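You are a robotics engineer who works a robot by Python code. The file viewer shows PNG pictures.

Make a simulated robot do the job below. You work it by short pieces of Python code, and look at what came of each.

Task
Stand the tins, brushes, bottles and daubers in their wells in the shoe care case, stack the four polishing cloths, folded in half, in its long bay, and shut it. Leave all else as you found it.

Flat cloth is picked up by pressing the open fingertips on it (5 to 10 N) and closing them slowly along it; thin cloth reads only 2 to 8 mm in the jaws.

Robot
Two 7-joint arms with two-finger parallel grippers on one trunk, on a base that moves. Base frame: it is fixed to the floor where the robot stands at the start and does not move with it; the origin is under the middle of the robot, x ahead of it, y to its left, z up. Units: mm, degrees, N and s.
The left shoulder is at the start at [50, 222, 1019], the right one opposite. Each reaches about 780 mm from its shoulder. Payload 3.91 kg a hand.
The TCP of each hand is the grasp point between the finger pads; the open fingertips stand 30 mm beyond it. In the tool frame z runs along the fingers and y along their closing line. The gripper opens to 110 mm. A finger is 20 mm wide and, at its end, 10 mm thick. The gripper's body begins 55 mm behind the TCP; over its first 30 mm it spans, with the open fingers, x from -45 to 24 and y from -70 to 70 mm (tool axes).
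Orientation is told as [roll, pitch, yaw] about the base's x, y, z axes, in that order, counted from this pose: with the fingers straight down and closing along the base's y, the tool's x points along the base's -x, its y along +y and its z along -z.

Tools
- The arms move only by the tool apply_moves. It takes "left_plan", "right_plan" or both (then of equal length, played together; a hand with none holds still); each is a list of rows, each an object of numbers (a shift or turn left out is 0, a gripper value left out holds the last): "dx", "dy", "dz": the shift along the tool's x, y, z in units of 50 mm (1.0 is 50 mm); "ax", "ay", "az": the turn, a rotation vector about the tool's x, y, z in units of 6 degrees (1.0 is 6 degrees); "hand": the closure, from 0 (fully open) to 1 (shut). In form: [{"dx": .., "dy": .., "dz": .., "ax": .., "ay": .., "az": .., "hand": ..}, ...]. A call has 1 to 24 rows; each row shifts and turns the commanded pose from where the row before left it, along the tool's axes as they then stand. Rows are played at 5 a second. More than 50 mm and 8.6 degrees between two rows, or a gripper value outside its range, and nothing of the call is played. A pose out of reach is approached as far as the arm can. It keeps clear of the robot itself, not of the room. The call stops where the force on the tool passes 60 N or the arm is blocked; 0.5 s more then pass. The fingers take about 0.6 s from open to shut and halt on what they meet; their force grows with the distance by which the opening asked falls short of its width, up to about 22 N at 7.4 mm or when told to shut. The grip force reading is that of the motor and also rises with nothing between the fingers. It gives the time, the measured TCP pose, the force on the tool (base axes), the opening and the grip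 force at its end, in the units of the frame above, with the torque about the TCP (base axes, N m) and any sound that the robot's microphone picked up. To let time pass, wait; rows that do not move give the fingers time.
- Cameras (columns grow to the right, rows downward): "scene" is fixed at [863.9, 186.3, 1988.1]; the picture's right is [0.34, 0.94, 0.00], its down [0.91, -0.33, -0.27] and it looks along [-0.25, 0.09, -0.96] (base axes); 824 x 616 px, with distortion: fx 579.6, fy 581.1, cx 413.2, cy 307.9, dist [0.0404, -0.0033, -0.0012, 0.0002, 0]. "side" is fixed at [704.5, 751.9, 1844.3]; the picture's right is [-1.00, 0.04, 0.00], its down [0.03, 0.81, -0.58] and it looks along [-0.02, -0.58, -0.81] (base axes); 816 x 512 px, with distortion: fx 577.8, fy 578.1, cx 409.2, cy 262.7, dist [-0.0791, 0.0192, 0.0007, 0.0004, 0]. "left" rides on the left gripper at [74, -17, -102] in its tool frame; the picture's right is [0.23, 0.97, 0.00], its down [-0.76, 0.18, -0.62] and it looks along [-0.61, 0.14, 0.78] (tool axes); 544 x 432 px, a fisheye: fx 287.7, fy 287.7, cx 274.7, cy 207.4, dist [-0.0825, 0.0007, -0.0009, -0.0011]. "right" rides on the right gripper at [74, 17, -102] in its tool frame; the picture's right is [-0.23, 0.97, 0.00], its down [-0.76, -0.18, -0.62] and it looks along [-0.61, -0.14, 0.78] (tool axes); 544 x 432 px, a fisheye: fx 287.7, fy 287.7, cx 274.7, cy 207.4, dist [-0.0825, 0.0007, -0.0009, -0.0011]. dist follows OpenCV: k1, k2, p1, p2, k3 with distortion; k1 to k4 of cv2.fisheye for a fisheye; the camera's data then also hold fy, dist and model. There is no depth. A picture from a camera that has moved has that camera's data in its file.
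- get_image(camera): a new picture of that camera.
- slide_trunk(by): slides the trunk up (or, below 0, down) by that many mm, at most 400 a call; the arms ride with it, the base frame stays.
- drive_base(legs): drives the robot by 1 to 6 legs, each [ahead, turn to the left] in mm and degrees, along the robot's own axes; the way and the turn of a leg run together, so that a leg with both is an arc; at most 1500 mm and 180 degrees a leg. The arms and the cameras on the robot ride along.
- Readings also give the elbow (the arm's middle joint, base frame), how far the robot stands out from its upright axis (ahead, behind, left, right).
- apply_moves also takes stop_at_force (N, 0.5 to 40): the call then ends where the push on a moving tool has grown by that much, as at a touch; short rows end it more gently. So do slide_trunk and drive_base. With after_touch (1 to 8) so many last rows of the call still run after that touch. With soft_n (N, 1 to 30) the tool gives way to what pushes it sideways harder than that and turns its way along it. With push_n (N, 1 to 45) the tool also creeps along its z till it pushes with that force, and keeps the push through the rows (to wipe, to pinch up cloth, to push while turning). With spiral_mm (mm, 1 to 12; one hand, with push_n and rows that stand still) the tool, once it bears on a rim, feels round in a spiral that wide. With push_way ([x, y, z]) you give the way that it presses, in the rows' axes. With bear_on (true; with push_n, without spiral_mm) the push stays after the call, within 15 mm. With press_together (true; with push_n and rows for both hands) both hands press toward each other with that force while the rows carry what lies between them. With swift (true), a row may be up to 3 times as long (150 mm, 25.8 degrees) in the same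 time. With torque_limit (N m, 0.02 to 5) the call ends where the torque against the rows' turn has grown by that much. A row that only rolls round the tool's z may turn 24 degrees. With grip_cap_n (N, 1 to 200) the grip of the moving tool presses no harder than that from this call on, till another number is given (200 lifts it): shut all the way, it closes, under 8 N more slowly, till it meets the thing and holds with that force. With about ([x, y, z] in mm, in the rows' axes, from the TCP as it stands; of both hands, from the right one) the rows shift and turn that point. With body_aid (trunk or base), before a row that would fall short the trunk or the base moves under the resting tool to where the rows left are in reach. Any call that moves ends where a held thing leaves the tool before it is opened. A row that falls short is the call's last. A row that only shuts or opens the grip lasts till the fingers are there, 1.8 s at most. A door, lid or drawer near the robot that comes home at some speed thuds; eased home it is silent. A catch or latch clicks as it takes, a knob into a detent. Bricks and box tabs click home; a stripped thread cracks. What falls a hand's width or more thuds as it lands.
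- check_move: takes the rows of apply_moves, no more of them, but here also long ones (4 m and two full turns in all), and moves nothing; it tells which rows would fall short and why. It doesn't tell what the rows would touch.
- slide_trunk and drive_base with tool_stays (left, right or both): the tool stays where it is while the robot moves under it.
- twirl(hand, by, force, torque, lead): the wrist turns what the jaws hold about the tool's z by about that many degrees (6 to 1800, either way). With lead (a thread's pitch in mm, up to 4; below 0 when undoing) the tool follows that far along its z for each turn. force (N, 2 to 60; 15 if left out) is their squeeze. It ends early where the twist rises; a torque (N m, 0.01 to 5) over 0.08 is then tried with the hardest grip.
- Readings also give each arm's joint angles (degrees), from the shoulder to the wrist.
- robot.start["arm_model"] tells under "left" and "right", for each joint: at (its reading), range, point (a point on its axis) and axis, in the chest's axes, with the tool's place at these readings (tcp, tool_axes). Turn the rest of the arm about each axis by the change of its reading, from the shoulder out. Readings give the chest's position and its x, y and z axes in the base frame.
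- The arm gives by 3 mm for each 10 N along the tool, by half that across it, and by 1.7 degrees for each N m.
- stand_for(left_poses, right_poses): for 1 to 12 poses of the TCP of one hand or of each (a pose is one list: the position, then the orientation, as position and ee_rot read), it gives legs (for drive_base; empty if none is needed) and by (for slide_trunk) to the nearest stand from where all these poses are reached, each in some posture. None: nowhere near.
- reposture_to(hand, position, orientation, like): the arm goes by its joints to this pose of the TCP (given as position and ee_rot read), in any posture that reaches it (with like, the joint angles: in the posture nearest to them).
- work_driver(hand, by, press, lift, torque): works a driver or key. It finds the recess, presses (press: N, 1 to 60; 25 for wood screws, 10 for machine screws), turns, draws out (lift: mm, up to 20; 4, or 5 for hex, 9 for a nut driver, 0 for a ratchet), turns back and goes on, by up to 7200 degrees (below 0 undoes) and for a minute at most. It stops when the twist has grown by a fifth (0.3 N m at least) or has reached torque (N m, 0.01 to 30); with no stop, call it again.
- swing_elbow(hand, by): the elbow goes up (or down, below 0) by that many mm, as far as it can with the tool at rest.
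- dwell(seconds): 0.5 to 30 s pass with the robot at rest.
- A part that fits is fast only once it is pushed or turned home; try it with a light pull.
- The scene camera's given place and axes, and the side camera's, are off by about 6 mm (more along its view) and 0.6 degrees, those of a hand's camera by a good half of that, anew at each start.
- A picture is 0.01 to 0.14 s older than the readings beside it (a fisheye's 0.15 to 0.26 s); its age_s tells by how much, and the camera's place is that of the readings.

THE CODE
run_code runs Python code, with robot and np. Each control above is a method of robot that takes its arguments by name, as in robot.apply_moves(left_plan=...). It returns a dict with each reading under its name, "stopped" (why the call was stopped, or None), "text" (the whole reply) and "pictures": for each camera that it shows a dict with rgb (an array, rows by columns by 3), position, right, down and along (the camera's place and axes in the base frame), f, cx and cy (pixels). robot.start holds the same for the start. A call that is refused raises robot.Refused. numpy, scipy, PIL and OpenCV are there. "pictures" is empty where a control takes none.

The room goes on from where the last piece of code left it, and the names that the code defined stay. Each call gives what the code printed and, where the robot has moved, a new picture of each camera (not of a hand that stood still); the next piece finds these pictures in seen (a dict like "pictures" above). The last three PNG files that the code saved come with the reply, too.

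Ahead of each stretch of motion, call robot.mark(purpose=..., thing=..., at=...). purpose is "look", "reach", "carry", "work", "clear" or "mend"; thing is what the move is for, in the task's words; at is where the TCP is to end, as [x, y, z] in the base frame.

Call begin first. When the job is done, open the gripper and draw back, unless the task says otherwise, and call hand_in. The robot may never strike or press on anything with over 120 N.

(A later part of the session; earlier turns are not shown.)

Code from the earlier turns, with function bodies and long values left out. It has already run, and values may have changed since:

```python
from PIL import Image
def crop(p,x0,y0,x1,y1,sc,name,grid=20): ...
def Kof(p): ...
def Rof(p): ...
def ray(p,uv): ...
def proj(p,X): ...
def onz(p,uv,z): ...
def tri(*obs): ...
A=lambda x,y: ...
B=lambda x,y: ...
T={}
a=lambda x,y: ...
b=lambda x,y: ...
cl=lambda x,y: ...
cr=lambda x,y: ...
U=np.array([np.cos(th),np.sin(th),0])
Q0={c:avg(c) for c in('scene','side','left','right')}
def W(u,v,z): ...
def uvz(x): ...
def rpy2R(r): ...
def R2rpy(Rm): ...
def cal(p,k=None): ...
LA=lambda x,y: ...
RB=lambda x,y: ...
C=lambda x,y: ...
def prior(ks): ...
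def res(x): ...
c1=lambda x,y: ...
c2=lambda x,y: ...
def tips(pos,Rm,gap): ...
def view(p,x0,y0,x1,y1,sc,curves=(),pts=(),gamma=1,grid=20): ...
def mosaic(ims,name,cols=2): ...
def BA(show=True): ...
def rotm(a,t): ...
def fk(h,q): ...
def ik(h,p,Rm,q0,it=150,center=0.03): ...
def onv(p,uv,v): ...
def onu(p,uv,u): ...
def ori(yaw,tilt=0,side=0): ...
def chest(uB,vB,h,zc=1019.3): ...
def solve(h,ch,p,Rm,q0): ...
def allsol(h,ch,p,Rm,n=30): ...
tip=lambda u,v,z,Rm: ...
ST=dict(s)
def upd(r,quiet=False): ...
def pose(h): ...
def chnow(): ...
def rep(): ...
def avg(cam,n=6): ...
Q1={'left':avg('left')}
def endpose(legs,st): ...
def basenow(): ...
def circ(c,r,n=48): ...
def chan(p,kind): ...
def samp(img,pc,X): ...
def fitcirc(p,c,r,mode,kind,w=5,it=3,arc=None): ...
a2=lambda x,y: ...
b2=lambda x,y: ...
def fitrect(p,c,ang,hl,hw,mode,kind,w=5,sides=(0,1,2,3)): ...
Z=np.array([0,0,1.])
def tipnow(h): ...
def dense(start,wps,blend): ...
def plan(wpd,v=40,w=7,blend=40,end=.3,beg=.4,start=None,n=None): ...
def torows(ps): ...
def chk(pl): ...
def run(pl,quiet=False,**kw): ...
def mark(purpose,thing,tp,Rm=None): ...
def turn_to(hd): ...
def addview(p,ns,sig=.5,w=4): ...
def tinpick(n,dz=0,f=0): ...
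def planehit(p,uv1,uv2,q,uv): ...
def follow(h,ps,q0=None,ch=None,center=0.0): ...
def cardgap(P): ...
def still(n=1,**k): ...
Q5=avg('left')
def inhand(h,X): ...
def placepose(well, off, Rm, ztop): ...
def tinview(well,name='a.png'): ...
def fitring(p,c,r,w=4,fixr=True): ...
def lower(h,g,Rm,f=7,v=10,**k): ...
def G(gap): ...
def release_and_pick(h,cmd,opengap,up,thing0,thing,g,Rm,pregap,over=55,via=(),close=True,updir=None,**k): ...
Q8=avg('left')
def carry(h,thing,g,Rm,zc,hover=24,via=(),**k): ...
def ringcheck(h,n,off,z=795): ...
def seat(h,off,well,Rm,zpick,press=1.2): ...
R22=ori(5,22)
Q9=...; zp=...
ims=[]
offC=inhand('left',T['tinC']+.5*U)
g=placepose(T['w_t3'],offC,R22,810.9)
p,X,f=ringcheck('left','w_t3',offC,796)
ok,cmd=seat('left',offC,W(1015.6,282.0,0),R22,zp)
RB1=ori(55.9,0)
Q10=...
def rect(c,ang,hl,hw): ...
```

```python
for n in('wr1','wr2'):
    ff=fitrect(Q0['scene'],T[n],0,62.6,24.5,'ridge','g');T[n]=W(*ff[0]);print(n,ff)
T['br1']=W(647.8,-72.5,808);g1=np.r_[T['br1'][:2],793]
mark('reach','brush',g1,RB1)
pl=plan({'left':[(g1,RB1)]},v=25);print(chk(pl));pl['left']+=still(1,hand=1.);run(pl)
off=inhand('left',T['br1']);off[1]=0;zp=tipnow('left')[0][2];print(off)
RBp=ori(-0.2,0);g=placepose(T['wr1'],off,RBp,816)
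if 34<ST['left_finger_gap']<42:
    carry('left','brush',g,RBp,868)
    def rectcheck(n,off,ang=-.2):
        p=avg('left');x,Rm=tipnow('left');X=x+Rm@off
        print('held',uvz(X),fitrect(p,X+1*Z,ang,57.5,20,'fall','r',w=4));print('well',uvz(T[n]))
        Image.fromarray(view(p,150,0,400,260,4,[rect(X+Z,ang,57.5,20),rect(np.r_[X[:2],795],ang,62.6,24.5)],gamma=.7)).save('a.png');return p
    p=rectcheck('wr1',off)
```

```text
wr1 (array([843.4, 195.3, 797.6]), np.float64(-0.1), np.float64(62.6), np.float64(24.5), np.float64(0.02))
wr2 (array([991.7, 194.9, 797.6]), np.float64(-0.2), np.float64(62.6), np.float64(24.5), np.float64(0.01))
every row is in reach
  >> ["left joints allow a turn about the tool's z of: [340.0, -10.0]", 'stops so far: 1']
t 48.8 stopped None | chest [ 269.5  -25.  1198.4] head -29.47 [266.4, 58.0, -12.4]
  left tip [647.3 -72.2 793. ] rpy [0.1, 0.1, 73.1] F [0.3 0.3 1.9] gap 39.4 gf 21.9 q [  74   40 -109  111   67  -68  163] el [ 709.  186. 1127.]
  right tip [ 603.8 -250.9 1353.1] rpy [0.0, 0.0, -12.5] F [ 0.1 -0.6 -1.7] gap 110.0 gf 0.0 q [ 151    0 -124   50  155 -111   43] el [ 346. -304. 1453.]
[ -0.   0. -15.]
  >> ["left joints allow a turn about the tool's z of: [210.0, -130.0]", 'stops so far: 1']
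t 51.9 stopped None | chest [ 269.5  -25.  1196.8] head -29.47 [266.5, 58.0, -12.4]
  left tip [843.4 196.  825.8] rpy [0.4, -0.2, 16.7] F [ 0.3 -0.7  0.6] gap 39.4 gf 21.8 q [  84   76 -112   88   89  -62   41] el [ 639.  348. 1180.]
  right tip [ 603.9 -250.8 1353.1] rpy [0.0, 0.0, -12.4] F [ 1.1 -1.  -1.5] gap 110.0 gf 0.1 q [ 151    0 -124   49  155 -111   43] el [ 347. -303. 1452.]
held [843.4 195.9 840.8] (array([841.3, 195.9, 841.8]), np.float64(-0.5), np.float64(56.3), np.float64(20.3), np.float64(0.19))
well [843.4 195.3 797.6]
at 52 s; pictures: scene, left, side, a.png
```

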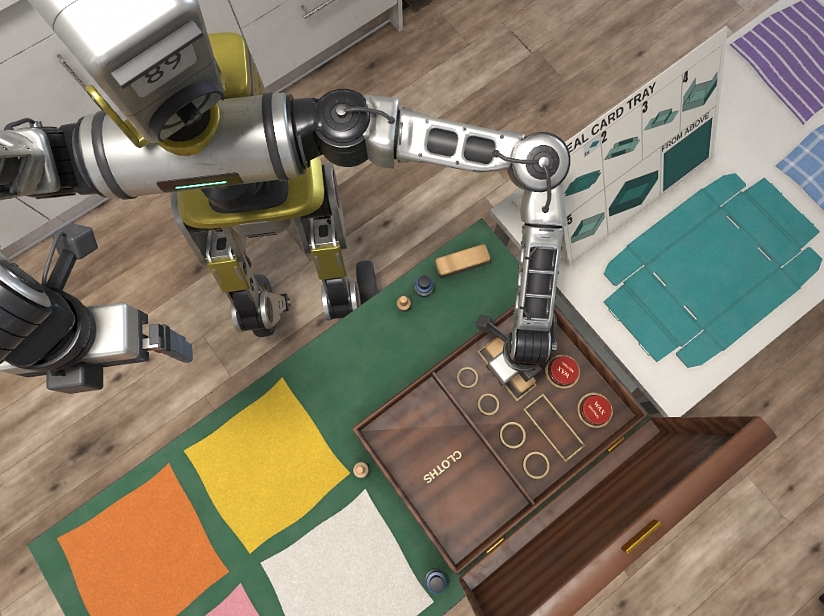

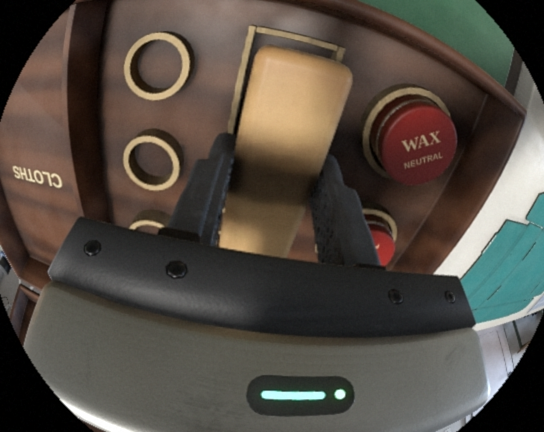

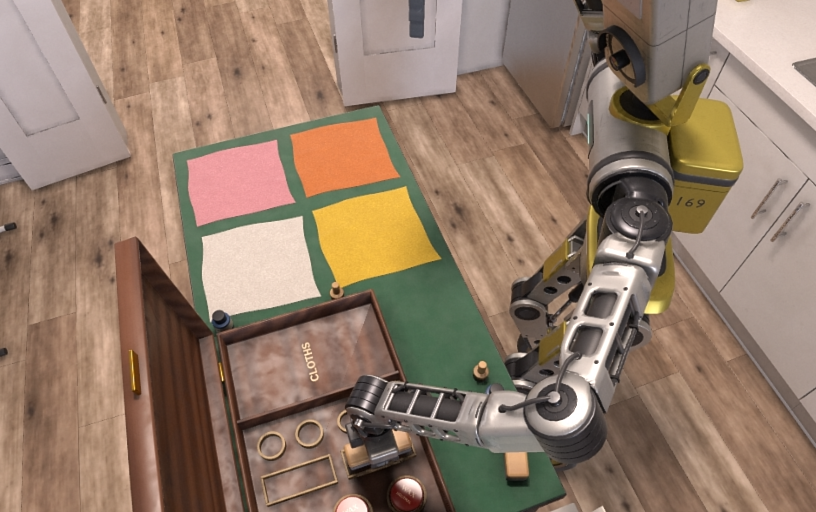

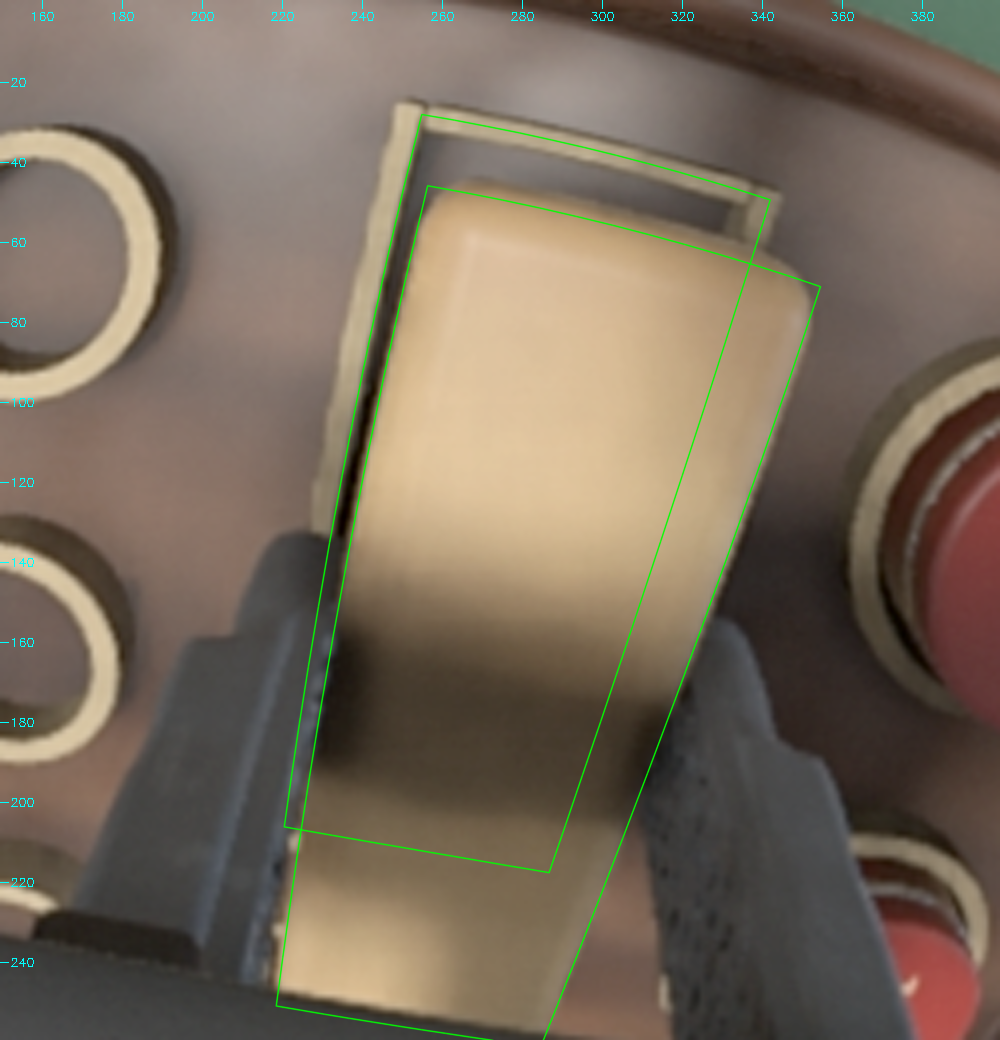

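```python
ff=fitrect(Q0['scene'],T['br2'],70.7,57.5,20,'fall','r');print(ff);T['br2']=W(ff[0][0]+.3,ff[0][1]+.3,808)
ok,cmd=seat('left',off,W(843.7,194.9,0),RBp,zp)
RB2=ori(70.7,16);d2=-RB2[:,0]*[1,1,0];d2/=np.linalg.norm(d2)
if ok:
    g2=np.r_[T['br2'][:2],794.5]+2*d2
    pl=release_and_pick('left',cmd,54,62,'brush','brush',g2+36*Z,RB2,60,over=40,close=False)
    Q11=avg('left');ff=fitrect(Q11,T['br2']+1*Z,70.7,57.5,20,'fall','r');print(ff,uvz(T['br2']))
    Image.fromarray(view(Q11,130,0,430,260,4,[rect(T['br2']+1*Z,70.7,57.5,20)],gamma=.8)).save('a.png')
```

```text
(array([605.1, 268.3, 807.6]), np.float64(70.7), np.float64(57.8), np.float64(19.5), np.float64(0.19))
  >> ['left_mean force: [0.55, 1.05, 3.84]', 'right_mean force: [1.23, -0.56, -1.51]', "left joints allow a turn about the tool's z of: [210.0, -130.0]", 'stops so far: 1']
t 53.7 stopped None | chest [ 269.3  -25.1 1196.8] head -29.47 [266.5, 58.0, -12.4]
  left tip [843.7 194.3 801. ] rpy [0.0, 0.1, 16.7] F [0.6 1.  4.1] gap 39.4 gf 21.9 q [  80   74 -112   85   90  -58   40] el [ 647.  340. 1172.]
  right tip [ 603.6 -251.  1353.1] rpy [0.0, 0.0, -12.5] F [ 1.  -0.8 -1.5] gap 110.0 gf 0.0 q [ 151    0 -124   49  155 -111   43] el [ 347. -303. 1452.]
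seated 8.0
  >> ['left_mean force: [0.84, 1.0, 2.36]', 'right_mean force: [1.22, -0.47, -1.42]', "left joints allow a turn about the tool's z of: [210.0, -130.0]", 'stops so far: 1']
  >> ["left joints allow a turn about the tool's z of: [330.0, -40.0]", 'stops so far: 1']
t 57.6 stopped None | chest [ 269.4  -25.1 1197. ] head -29.47 [266.5, 58.0, -12.4]
  left tip [605.7 269.9 830.2] rpy [-0.1, -15.6, 87.8] F [-0.6 -1.4  1.9] gap 60.1 gf 0.1 q [  80  110 -128  140   42  -72  145] el [ 486.  435. 1199.]
  right tip [ 603.8 -250.9 1353.1] rpy [0.0, 0.0, -12.4] F [ 1.  -0.8 -1.8] gap 110.0 gf 0.1 q [ 151    0 -124   49  155 -111   43] el [ 347. -303. 1452.]
(array([605.6, 269. , 809. ]), np.float64(70.8), np.float64(60.7), np.float64(20.2), np.float64(0.02)) [605.4 268.6 808. ]
at 58 s; pictures: scene, left, side, a.png
```

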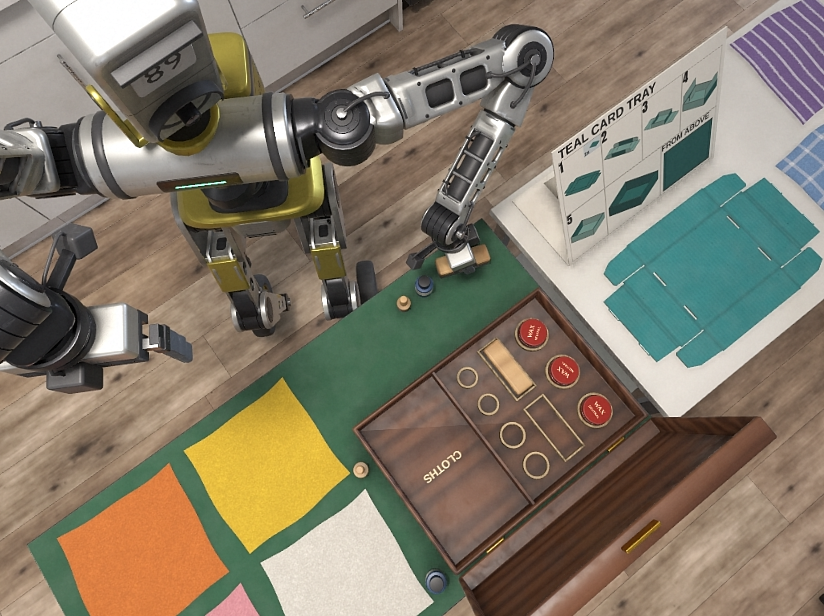

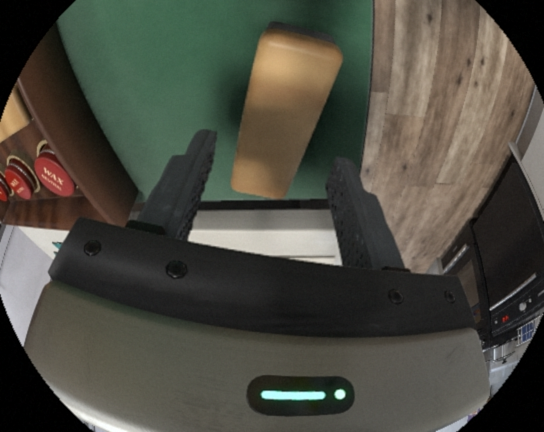

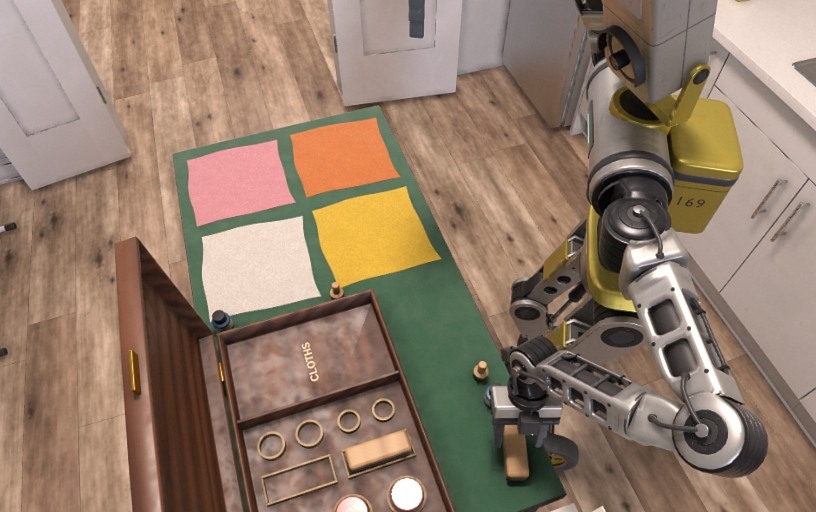

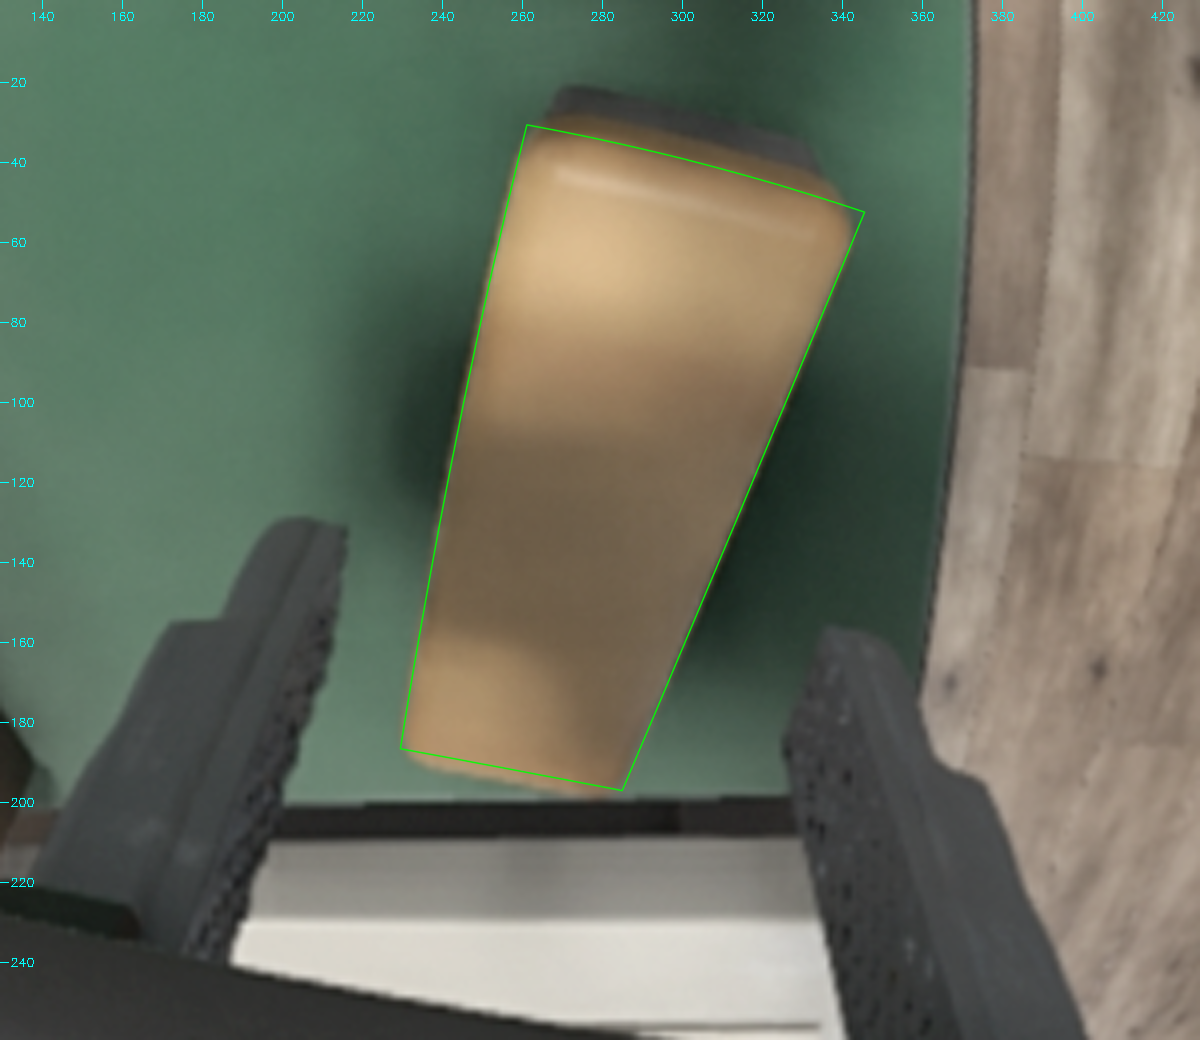

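```python
T['br2']=W(605.6,269.0,808);g2=np.r_[T['br2'][:2],794.5]+2*d2
mark('reach','brush',g2,RB2)
pl=plan({'left':[(g2,RB2)]},v=25);pl['left']+=still(1,hand=1.);run(pl)
off=inhand('left',T['br2']);off[1]=0;x,Ra=tipnow('left');zp=x[2];print(off)
RBp=ori(-0.2,16);g=placepose(T['wr2'],off,RBp,816)
if 34<ST['left_finger_gap']<42:
    mark('carry','brush',g,RBp)
    pl=plan({'left':[(x+22*Z,Ra),(W(665,262,870),ori(52,16)),(np.r_[g[:2],868],RBp),(g+24*Z,RBp)]},blend=[18,50,30]);c_=chk(pl);print(c_)
    if 'short' not in c_:
        run(pl);p=rectcheck('wr2',off)
```

```text
>> ["left joints allow a turn about the tool's z of: [330.0, -20.0]", 'stops so far: 1']
t 59.6 stopped None | chest [ 269.6  -25.  1198.1] head -29.47 [266.5, 58.0, -12.4]
  left tip [606.1 270.4 794.8] rpy [0.1, -16.2, 87.7] F [-1.2 -0.5  0.1] gap 39.4 gf 21.7 q [  73  101 -130  135   36  -66  154] el [ 530.  421. 1197.]
  right tip [ 603.8 -250.9 1353. ] rpy [0.0, 0.0, -12.4] F [ 0.2 -1.6 -1.6] gap 110.0 gf 0.2 q [ 151    0 -124   50  155 -111   43] el [ 347. -303. 1453.]
[ -2.3   0.  -13.1]
every row is in reach
  >> ["left joints allow a turn about the tool's z of: [200.0, -140.0]", 'stops so far: 1']
t 63.0 stopped None | chest [ 269.6  -25.  1197.8] head -29.47 [266.5, 58.0, -12.4]
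  left tip [994.1 194.5 827. ] rpy [-0.1, -16.2, 16.9] F [-0.6  0.5  1.7] gap 39.4 gf 22.2 q [ 74  60 -99  55  89 -52  28] el [ 682.  283. 1150.]
  right tip [ 603.9 -250.9 1353.1] rpy [0.0, 0.0, -12.5] F [-1.3 -0.6 -1.8] gap 110.0 gf 0.0 q [ 151    0 -124   50  155 -111   43] el [ 347. -303. 1453.]
held [992.7 194.6 840.2] (array([989.2, 195. , 841.2]), np.float64(-0.0), np.float64(59.1), np.float64(20.5), np.float64(0.04))
well [991.7 194.9 797.6]
at 63 s; pictures: scene, left, side, a.png
```

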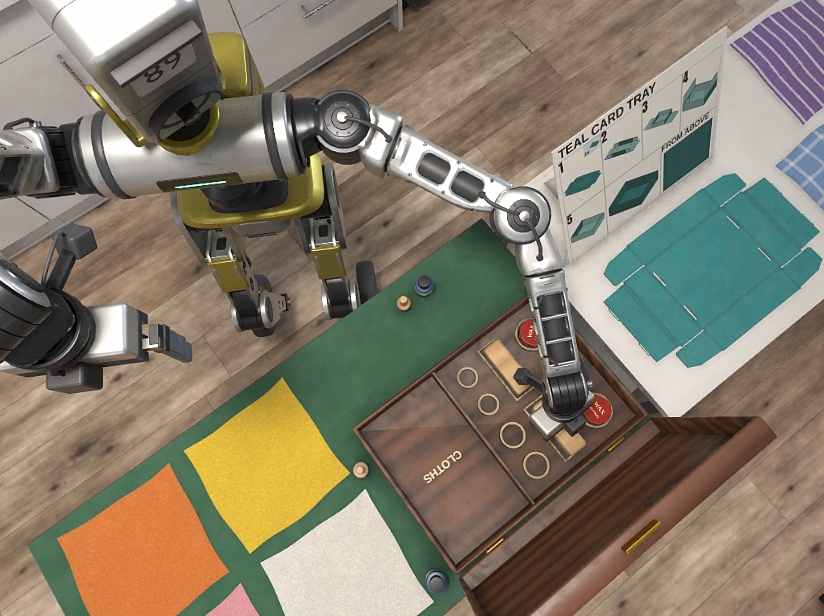

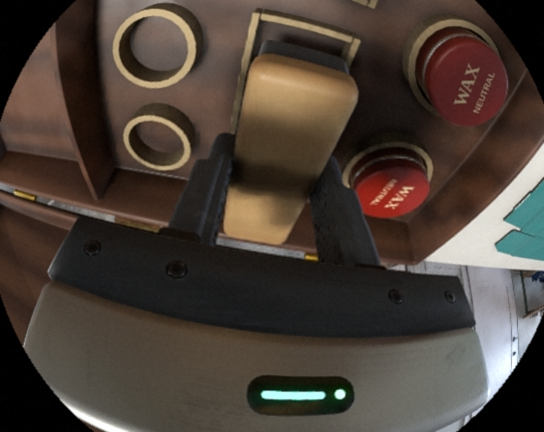

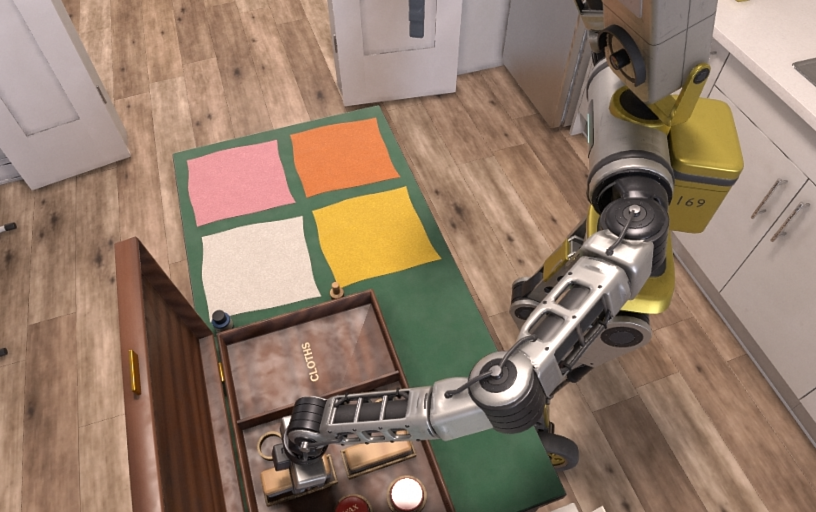

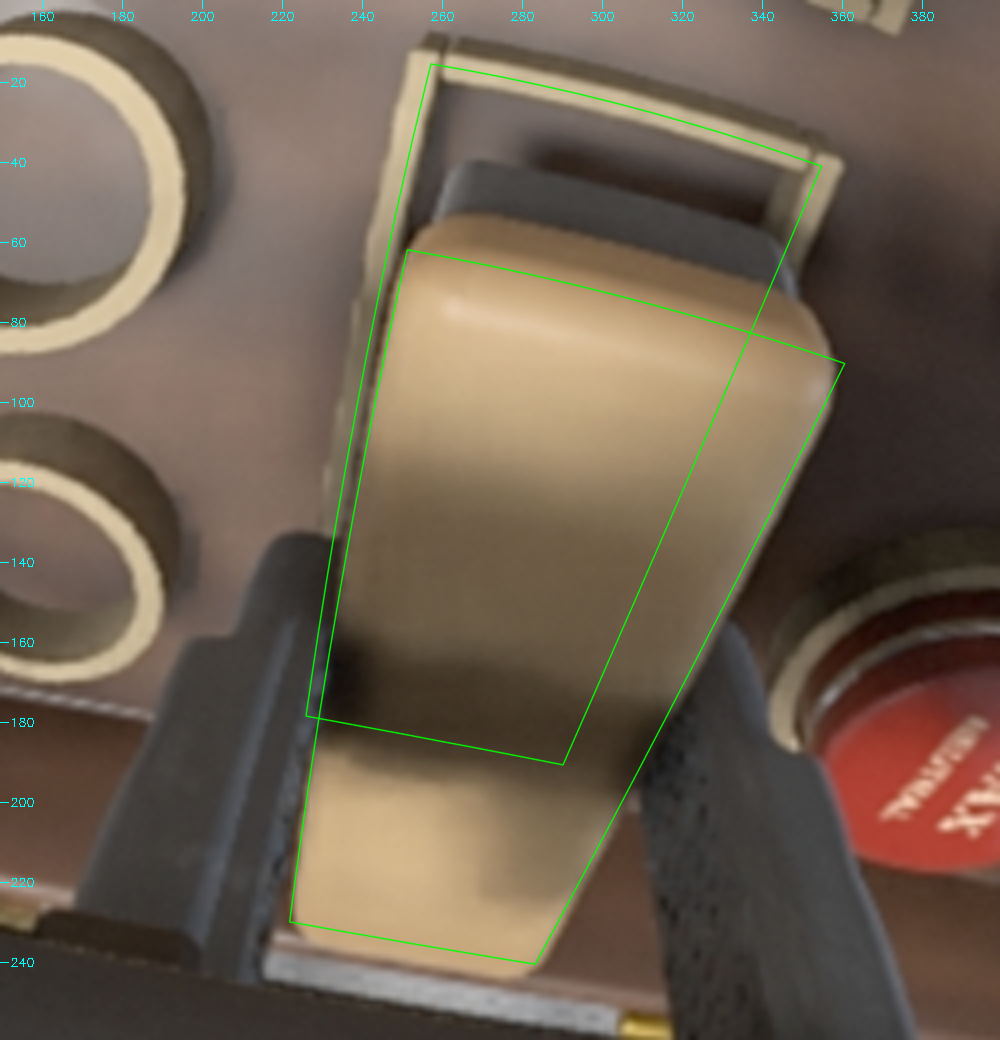

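```python
ok,cmd=seat('left',off,W(992.9,194.4,0),RBp,zp)
if ok:
    c,Rc=chnow();pk=c+Rc@np.array([350,235,0]);pk[2]=1030;Rp=ori(-45,5)
    mark('clear','brush',pk,Rp)
    run({'left':still(1,hand=G(54))},True)
    pl=plan({'left':[(cmd[0]+55*Z,cmd[1]),(pk,Rp)]},start={'left':cmd},blend=40);c_=chk(pl);print(c_)
    if 'short' not in c_: run(pl)
ch=chest(269.5,-25,42,1080);q=ST['right_joint angles']
c,Rc=chnow();x,Rm=tipnow('right');st=(ch[0]+ch[1]@Rc.T@(x-c),ch[1]@Rc.T@Rm);print(uvz(st[0]))
Ra,Rb,Rc2,Rd=ori(42,25),ori(25,25),ori(60,8),ori(15,8)
for wp in[(W(1069,-165,860),Ra),(W(1069,-165,822),Ra),(W(1060,-165,900),Ra),(W(1026,119,900),Rb),(W(1026,119,830),Rb),(W(1020,119,890),Rb),(W(600,167,890),Rc2),(W(600,167,820),Rc2),(W(600,167,900),Rc2),(W(954,119,900),Rd),(W(954,119,828),Rd),(W(605,110,870),ori(40,0)),(W(605,110,810),ori(40,0)),(W(877,119,880),ori(10,0)),(W(824,-161,870),ori(60,0)),(W(824,-161,810),ori(60,0)),(W(809,119,880),ori(10,0))]:
    pl=plan({'right':[wp]},start={'right':st});o=follow('right',pl['right_ps'],q,ch);q=o[-1][0];st=wp
    print(uvz(wp[0]),q.round(),'err',round(max(t[1] for t in o),1),o[-1][2][3].round())
```

```text
>> ['left_mean force: [-1.53, 0.1, 1.22]', 'right_mean force: [-1.08, -1.01, -1.76]', "left joints allow a turn about the tool's z of: [190.0, -140.0]", 'stops so far: 1']
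t 64.7 stopped None | chest [ 269.4  -25.1 1197.8] head -29.47 [266.5, 58.0, -12.4]
  left tip [994.3 195.2 802.6] rpy [0.0, -16.2, 17.0] F [-1.1  0.6  1.5] gap 39.4 gf 22.2 q [ 71  58 -99  51  90 -49  26] el [ 684.  274. 1137.]
  right tip [ 603.8 -250.9 1353.1] rpy [0.0, 0.0, -12.5] F [-1.3 -0.6 -1.8] gap 110.0 gf 0.0 q [ 151    0 -124   50  155 -111   43] el [ 347. -303. 1453.]
seated 7.8
  >> ['left_mean force: [-1.01, -0.31, 0.96]', 'right_mean force: [-1.06, -1.03, -1.75]', "left joints allow a turn about the tool's z of: [190.0, -140.0]", 'stops so far: 1']
every row is in reach
  >> ["left joints allow a turn about the tool's z of: [220.0, -120.0]", 'stops so far: 1']
t 68.3 stopped None | chest [ 269.4  -25.3 1197.5] head -29.47 [266.5, 58.0, -12.4]
  left tip [ 689.3    9.2 1031.6] rpy [0.2, -5.0, -28.2] F [0.7 0.1 0.1] gap 54.2 gf 0.1 q [101  67 -91 130  96 -91  47] el [ 669.  310. 1224.]
  right tip [ 603.8 -251.1 1353.1] rpy [0.0, 0.0, -12.4] F [-0.4  0.2 -2.5] gap 110.0 gf 0.1 q [ 151    0 -124   49  155 -111   43] el [ 347. -303. 1452.]
[ 589.9  220.3 1235.6]
[1069. -165.  860.] [ 114.   70. -137.   49.  126.  -56.  -32.] err 3.0 [ 722. -285. 1114.]
[1069. -165.  822.] [ 106.   69. -135.   47.  130.  -51.  -35.] err 0.0 [ 727. -278. 1100.]
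[1060. -165.  900.] [ 124.   72. -138.   54.  119.  -61.  -27.] err 0.2 [ 713. -300. 1126.]
[1026.  119.  900.] [ 113.   35. -139.   53.  116.  -52.   28.] err 0.0 [ 739. -116. 1163.]
[1026.  119.  830.] [ 105.   34. -140.   52.  115.  -45.   29.] err 0.0 [ 745. -107. 1129.]
[1020.  119.  890.] [ 113.   35. -140.   56.  115.  -50.   30.] err 0.0 [ 739. -119. 1163.]
[600. 167. 890.] [ 131.   23. -128.  121.  109.  -54.   63.] err 0.1 [ 687.  -86. 1254.]
[600. 167. 820.] [ 123.   18. -135.  120.   97.  -45.   72.] err 0.0 [ 692.  -50. 1226.]
[600. 167. 900.] [ 132.   24. -128.  120.  111.  -55.   62.] err 0.0 [ 685.  -91. 1259.]
[954. 119. 900.] [ 113.   32. -137.   53.  122.  -71.   37.] err 0.0 [ 734. -100. 1170.]
[954. 119. 828.] [ 106.   31. -138.   53.  121.  -63.   38.] err 0.0 [ 741.  -92. 1137.]
[605. 110. 870.] [ 131.   29. -133.  125.  112.  -56.   77.] err 0.1 [ 699. -114. 1246.]
[605. 110. 810.] [ 124.   25. -139.  124.  102.  -48.   83.] err 0.0 [ 707.  -81. 1221.]
[877. 119. 880.] [ 117.   34. -138.   69.  124.  -71.   52.] err 0.0 [ 732. -116. 1184.]
[ 824. -161.  870.] [ 145.  100. -137.  110.   85. -100.   -5.] err 0.1 [ 646. -383. 1041.]
[ 824. -161.  810.] [ 137.   99. -141.  109.   82.  -88.   -5.] err 0.0 [ 643. -386. 1043.]
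[809. 119. 880.] [ 119.   40. -131.   88.  114.  -71.   68.] err 0.1 [ 734. -147. 1185.]
at 68 s; pictures: scene, left, side
```

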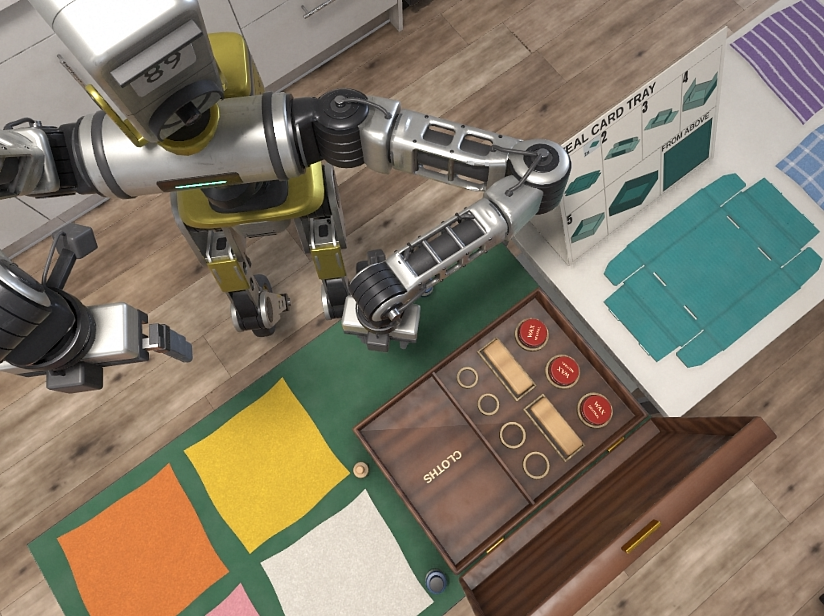

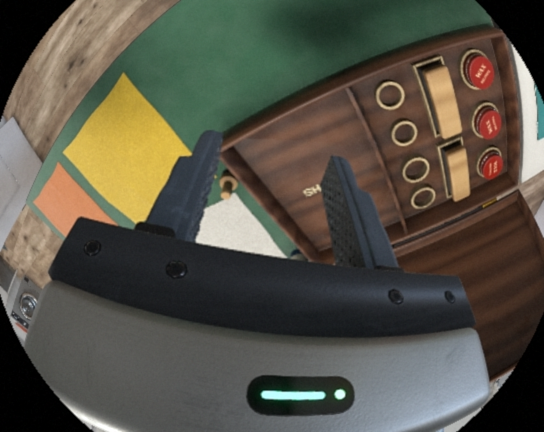

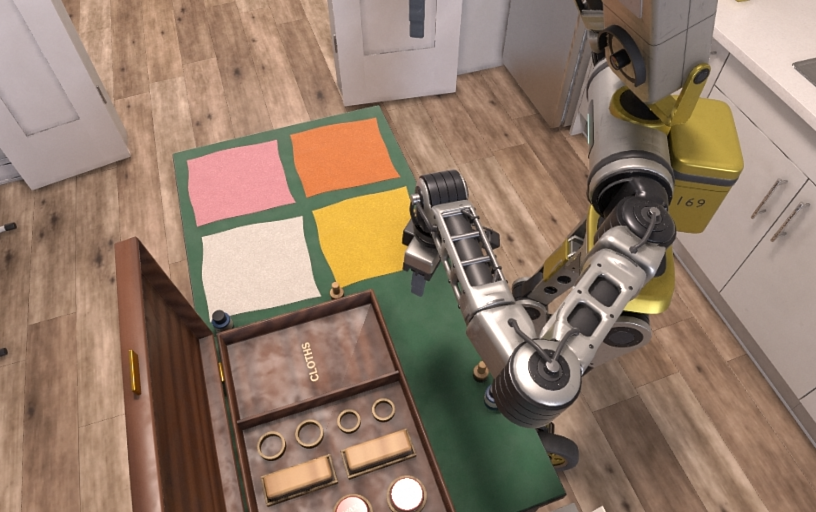

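```python
mark('reach','bottle',W(1069,-165,850))
r=turn_to(42)
if not r['stopped']: upd(robot.slide_trunk(by=-112))
def cyl(c,specs): return [circ(np.r_[c[:2],z],r_) for z,r_ in specs]
BS=[(777,18.5),(814,18.5),(820,12),(835,12)];DS=[(777,14),(793,15),(799,15),(799,7.5),(830.5,7.5)]
mosaic([view(Q5,320,0,544,160,5,cyl(T['bot1'],BS)+cyl(T['dau1'],DS),gamma=.7),view(Q1['left'],260,200,400,280,8,cyl(T['bot1'],BS)+cyl(T['dau1'],DS),gamma=.7)],'a.png',1)
mosaic([view(Q1['left'],260,200,400,280,8,gamma=.7),view(Q10,0,90,90,180,7,cyl(T['dau2'],DS),gamma=.7)],'b.png',1)
print({n:uvz(T[n]) for n in('bot1','bot2','dau1','dau2')})
```

```text
t 71.8 stopped None | chest [ 269.6  -25.1 1197.5] head 42.12 [266.1, 54.4, 59.0]
  left tip [ 370.3  384.3 1031.2] rpy [0.0, -5.1, 43.4] F [-0.8 -0.5  1.1] gap 54.2 gf 0.0 q [101  67 -90 130  96 -91  47] el [  78.  459. 1223.]
  right tip [ 588.9  220.5 1352.9] rpy [0.0, 0.0, 59.1] F [ 1.2 -0.1 -2.1] gap 110.0 gf 0.0 q [ 151    0 -124   50  155 -111   43] el [ 558.  -40. 1453.]
t 73.7 stopped None | chest [ 269.5  -25.1 1085.7] head 42.13 [266.1, 54.4, 59.0]
  left tip [370.2 385.  920.2] rpy [0.0, -5.1, 43.4] F [-0.5 -0.5  1. ] gap 54.2 gf 0.0 q [101  67 -90 129  96 -91  47] el [  78.  459. 1111.]
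  right tip [ 588.4  220.7 1241.6] rpy [0.0, 0.0, 59.2] F [-0.1  0.2 -2.7] gap 110.0 gf 0.1 q [ 151    0 -124   50  155 -111   43] el [ 557.  -40. 1341.]
{'bot1': array([600.3, 166.8, 834.4]), 'bot2': array([1068.8, -165.3,  834.2]), 'dau1': array([604.7, 109.6, 829.9]), 'dau2': array([ 824.3, -160.7,  829.9])}
at 74 s; pictures: scene, right, left, side, a.png, b.png
```

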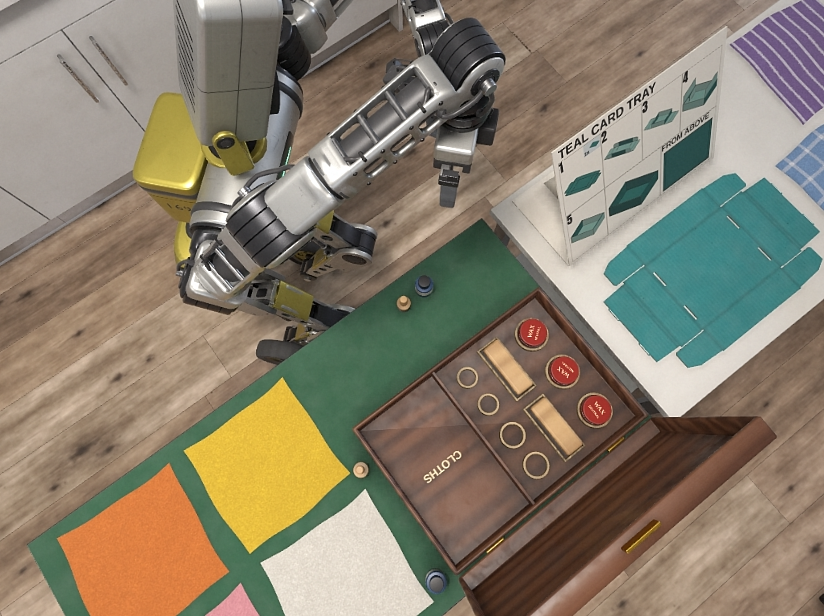

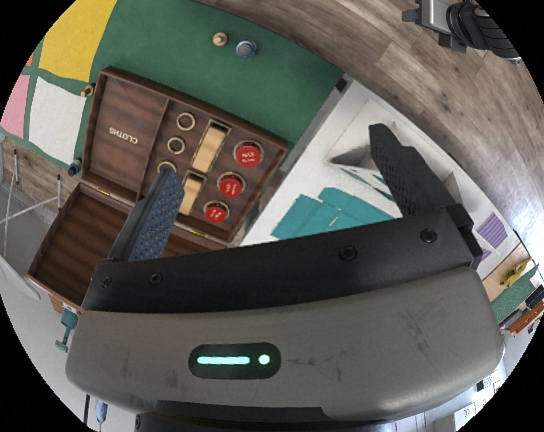

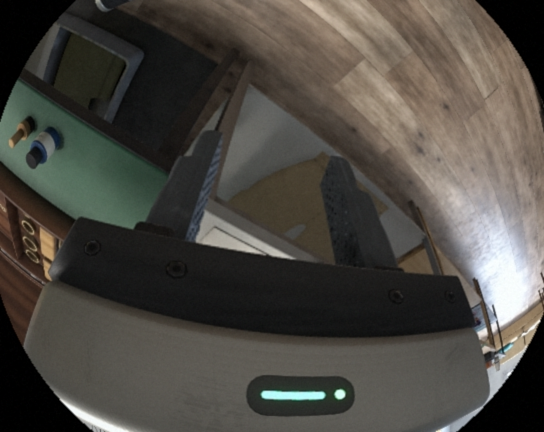

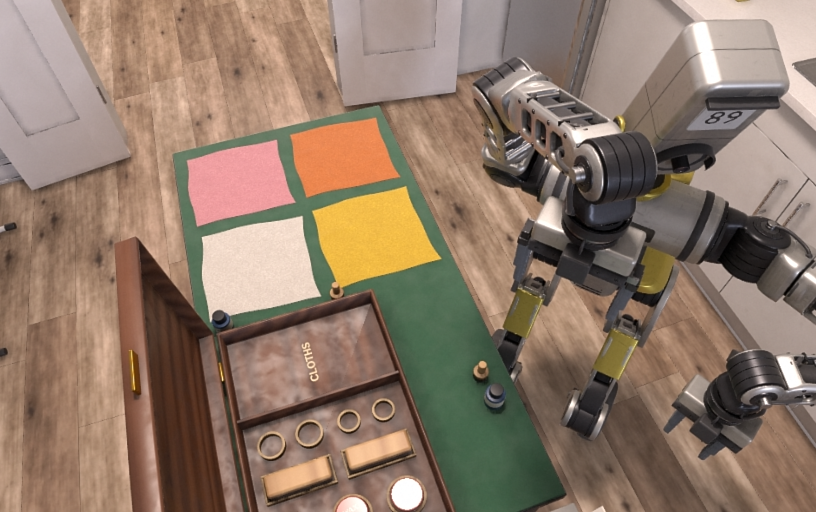

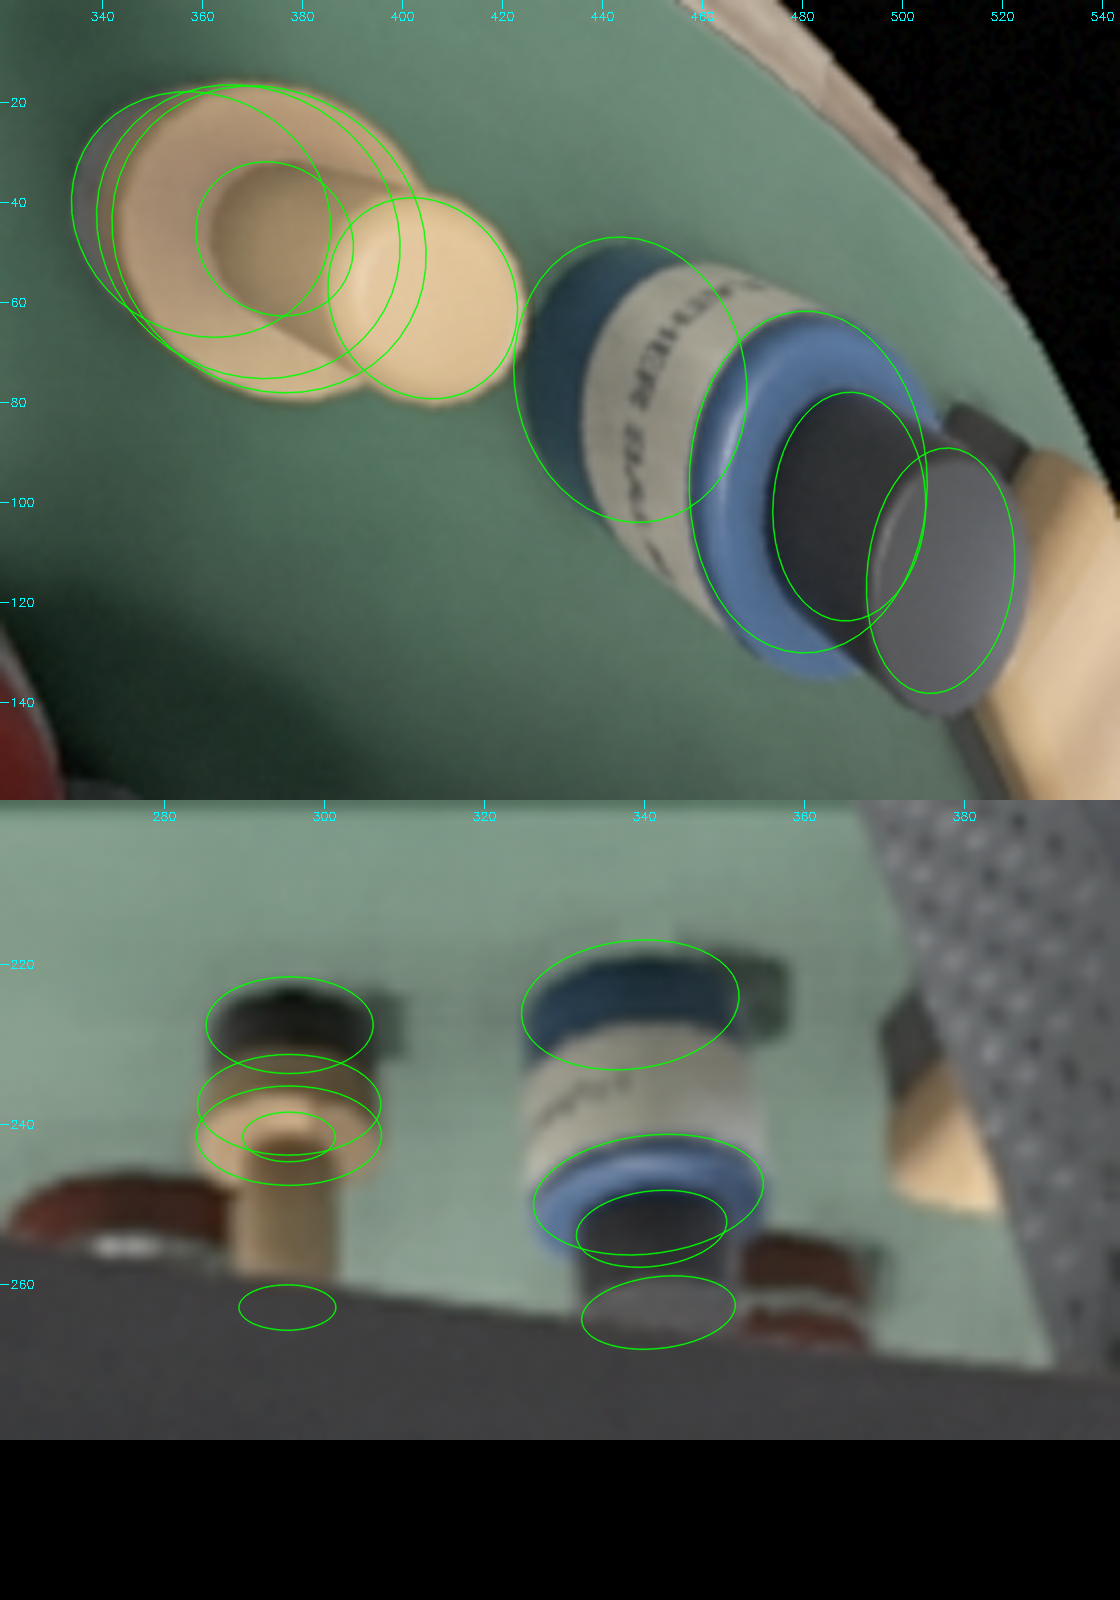

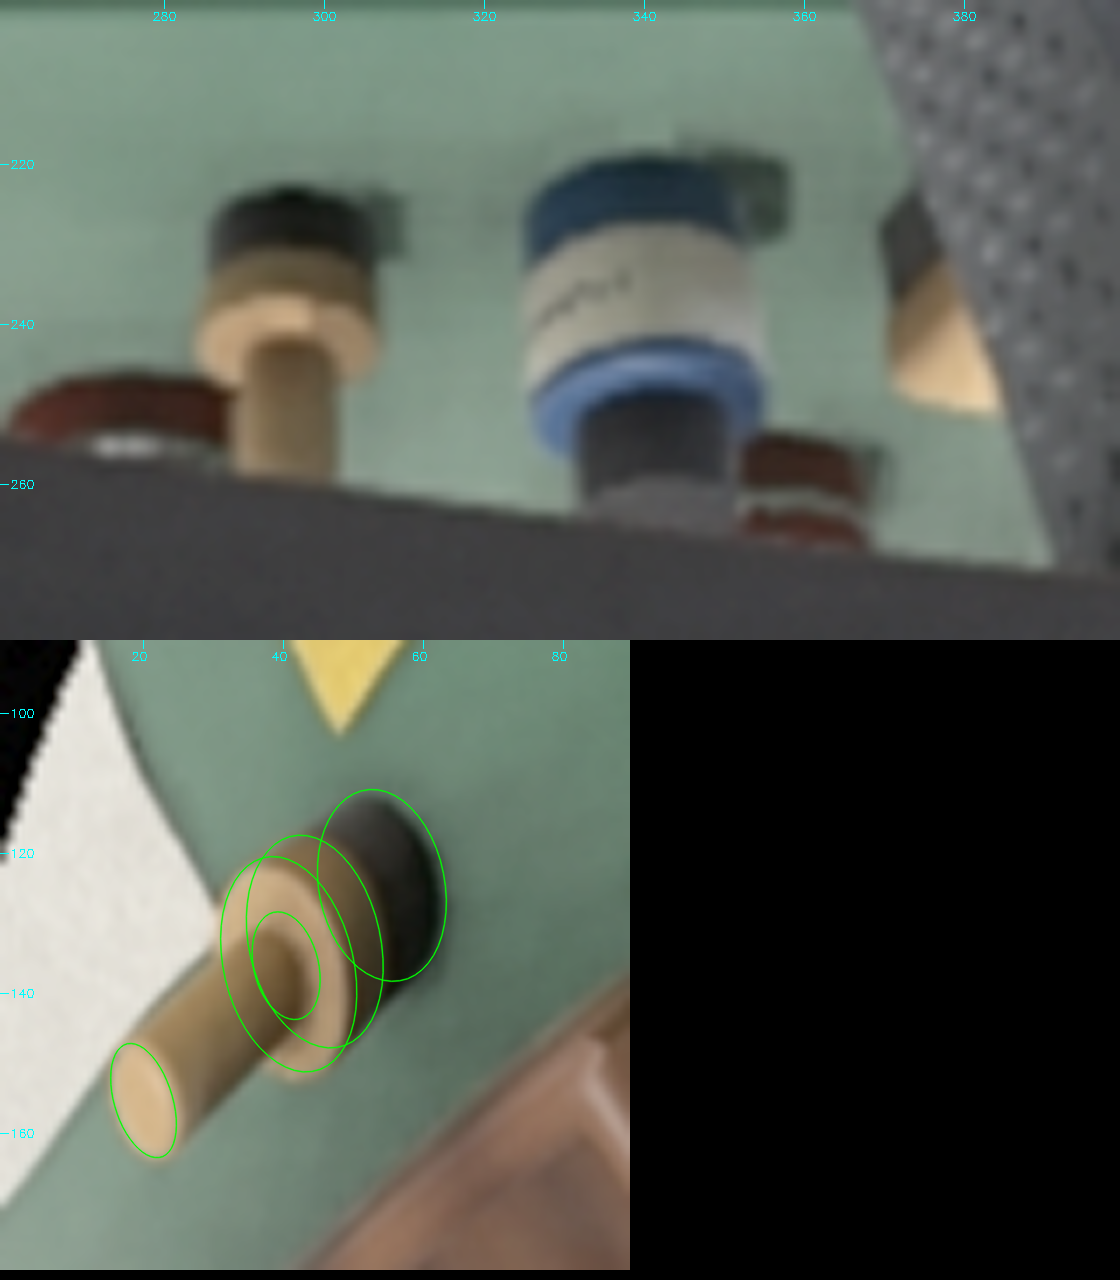

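```python
def fwd(Rm):
    d=-Rm[:,0]*[1,1,0];return d/np.linalg.norm(d)
Rb1=ori(50,25);gb=np.r_[T['bot1'][:2],826.5]+6*fwd(Rb1)
mark('reach','bottle',gb,Rb1)
pl=plan({'right':[(gb+90*Z,Rb1,48),(gb+32*Z,Rb1,48)]},blend=50);c_=chk(pl);print(c_)
if 'short' not in c_: run(pl)
BS=[(779,19),(815,19),(820.5,12.5),(836,12.5)]
Q12=avg('right');Image.fromarray(view(Q12,150,0,420,240,4,cyl(T['bot1'],BS)+cyl(T['dau1'],[(801,15),(831,7.5)]),tips(*pose('right'),ST['right_finger_gap']),gamma=.8)).save('a.png')
```

```text
every row is in reach
  >> ["right joints allow a turn about the tool's z of: [100.0, -290.0]", 'stops so far: 1']
t 76.6 stopped None | chest [ 269.5  -25.  1086. ] head 42.13 [266.1, 54.4, 59.0]
  left tip [370.2 384.9 919.4] rpy [0.0, -5.1, 43.4] F [-0.1  0.2  0. ] gap 54.2 gf 0.1 q [101  67 -90 129  96 -91  47] el [  78.  459. 1111.]
  right tip [604.3 171.9 857.5] rpy [0.2, -24.9, 66.6] F [-0.5  1.1 -3.2] gap 48.0 gf 0.1 q [ 124   23 -129  132   69  -55  106] el [ 701.  -69. 1230.]
at 77 s; pictures: scene, right, side, a.png
```

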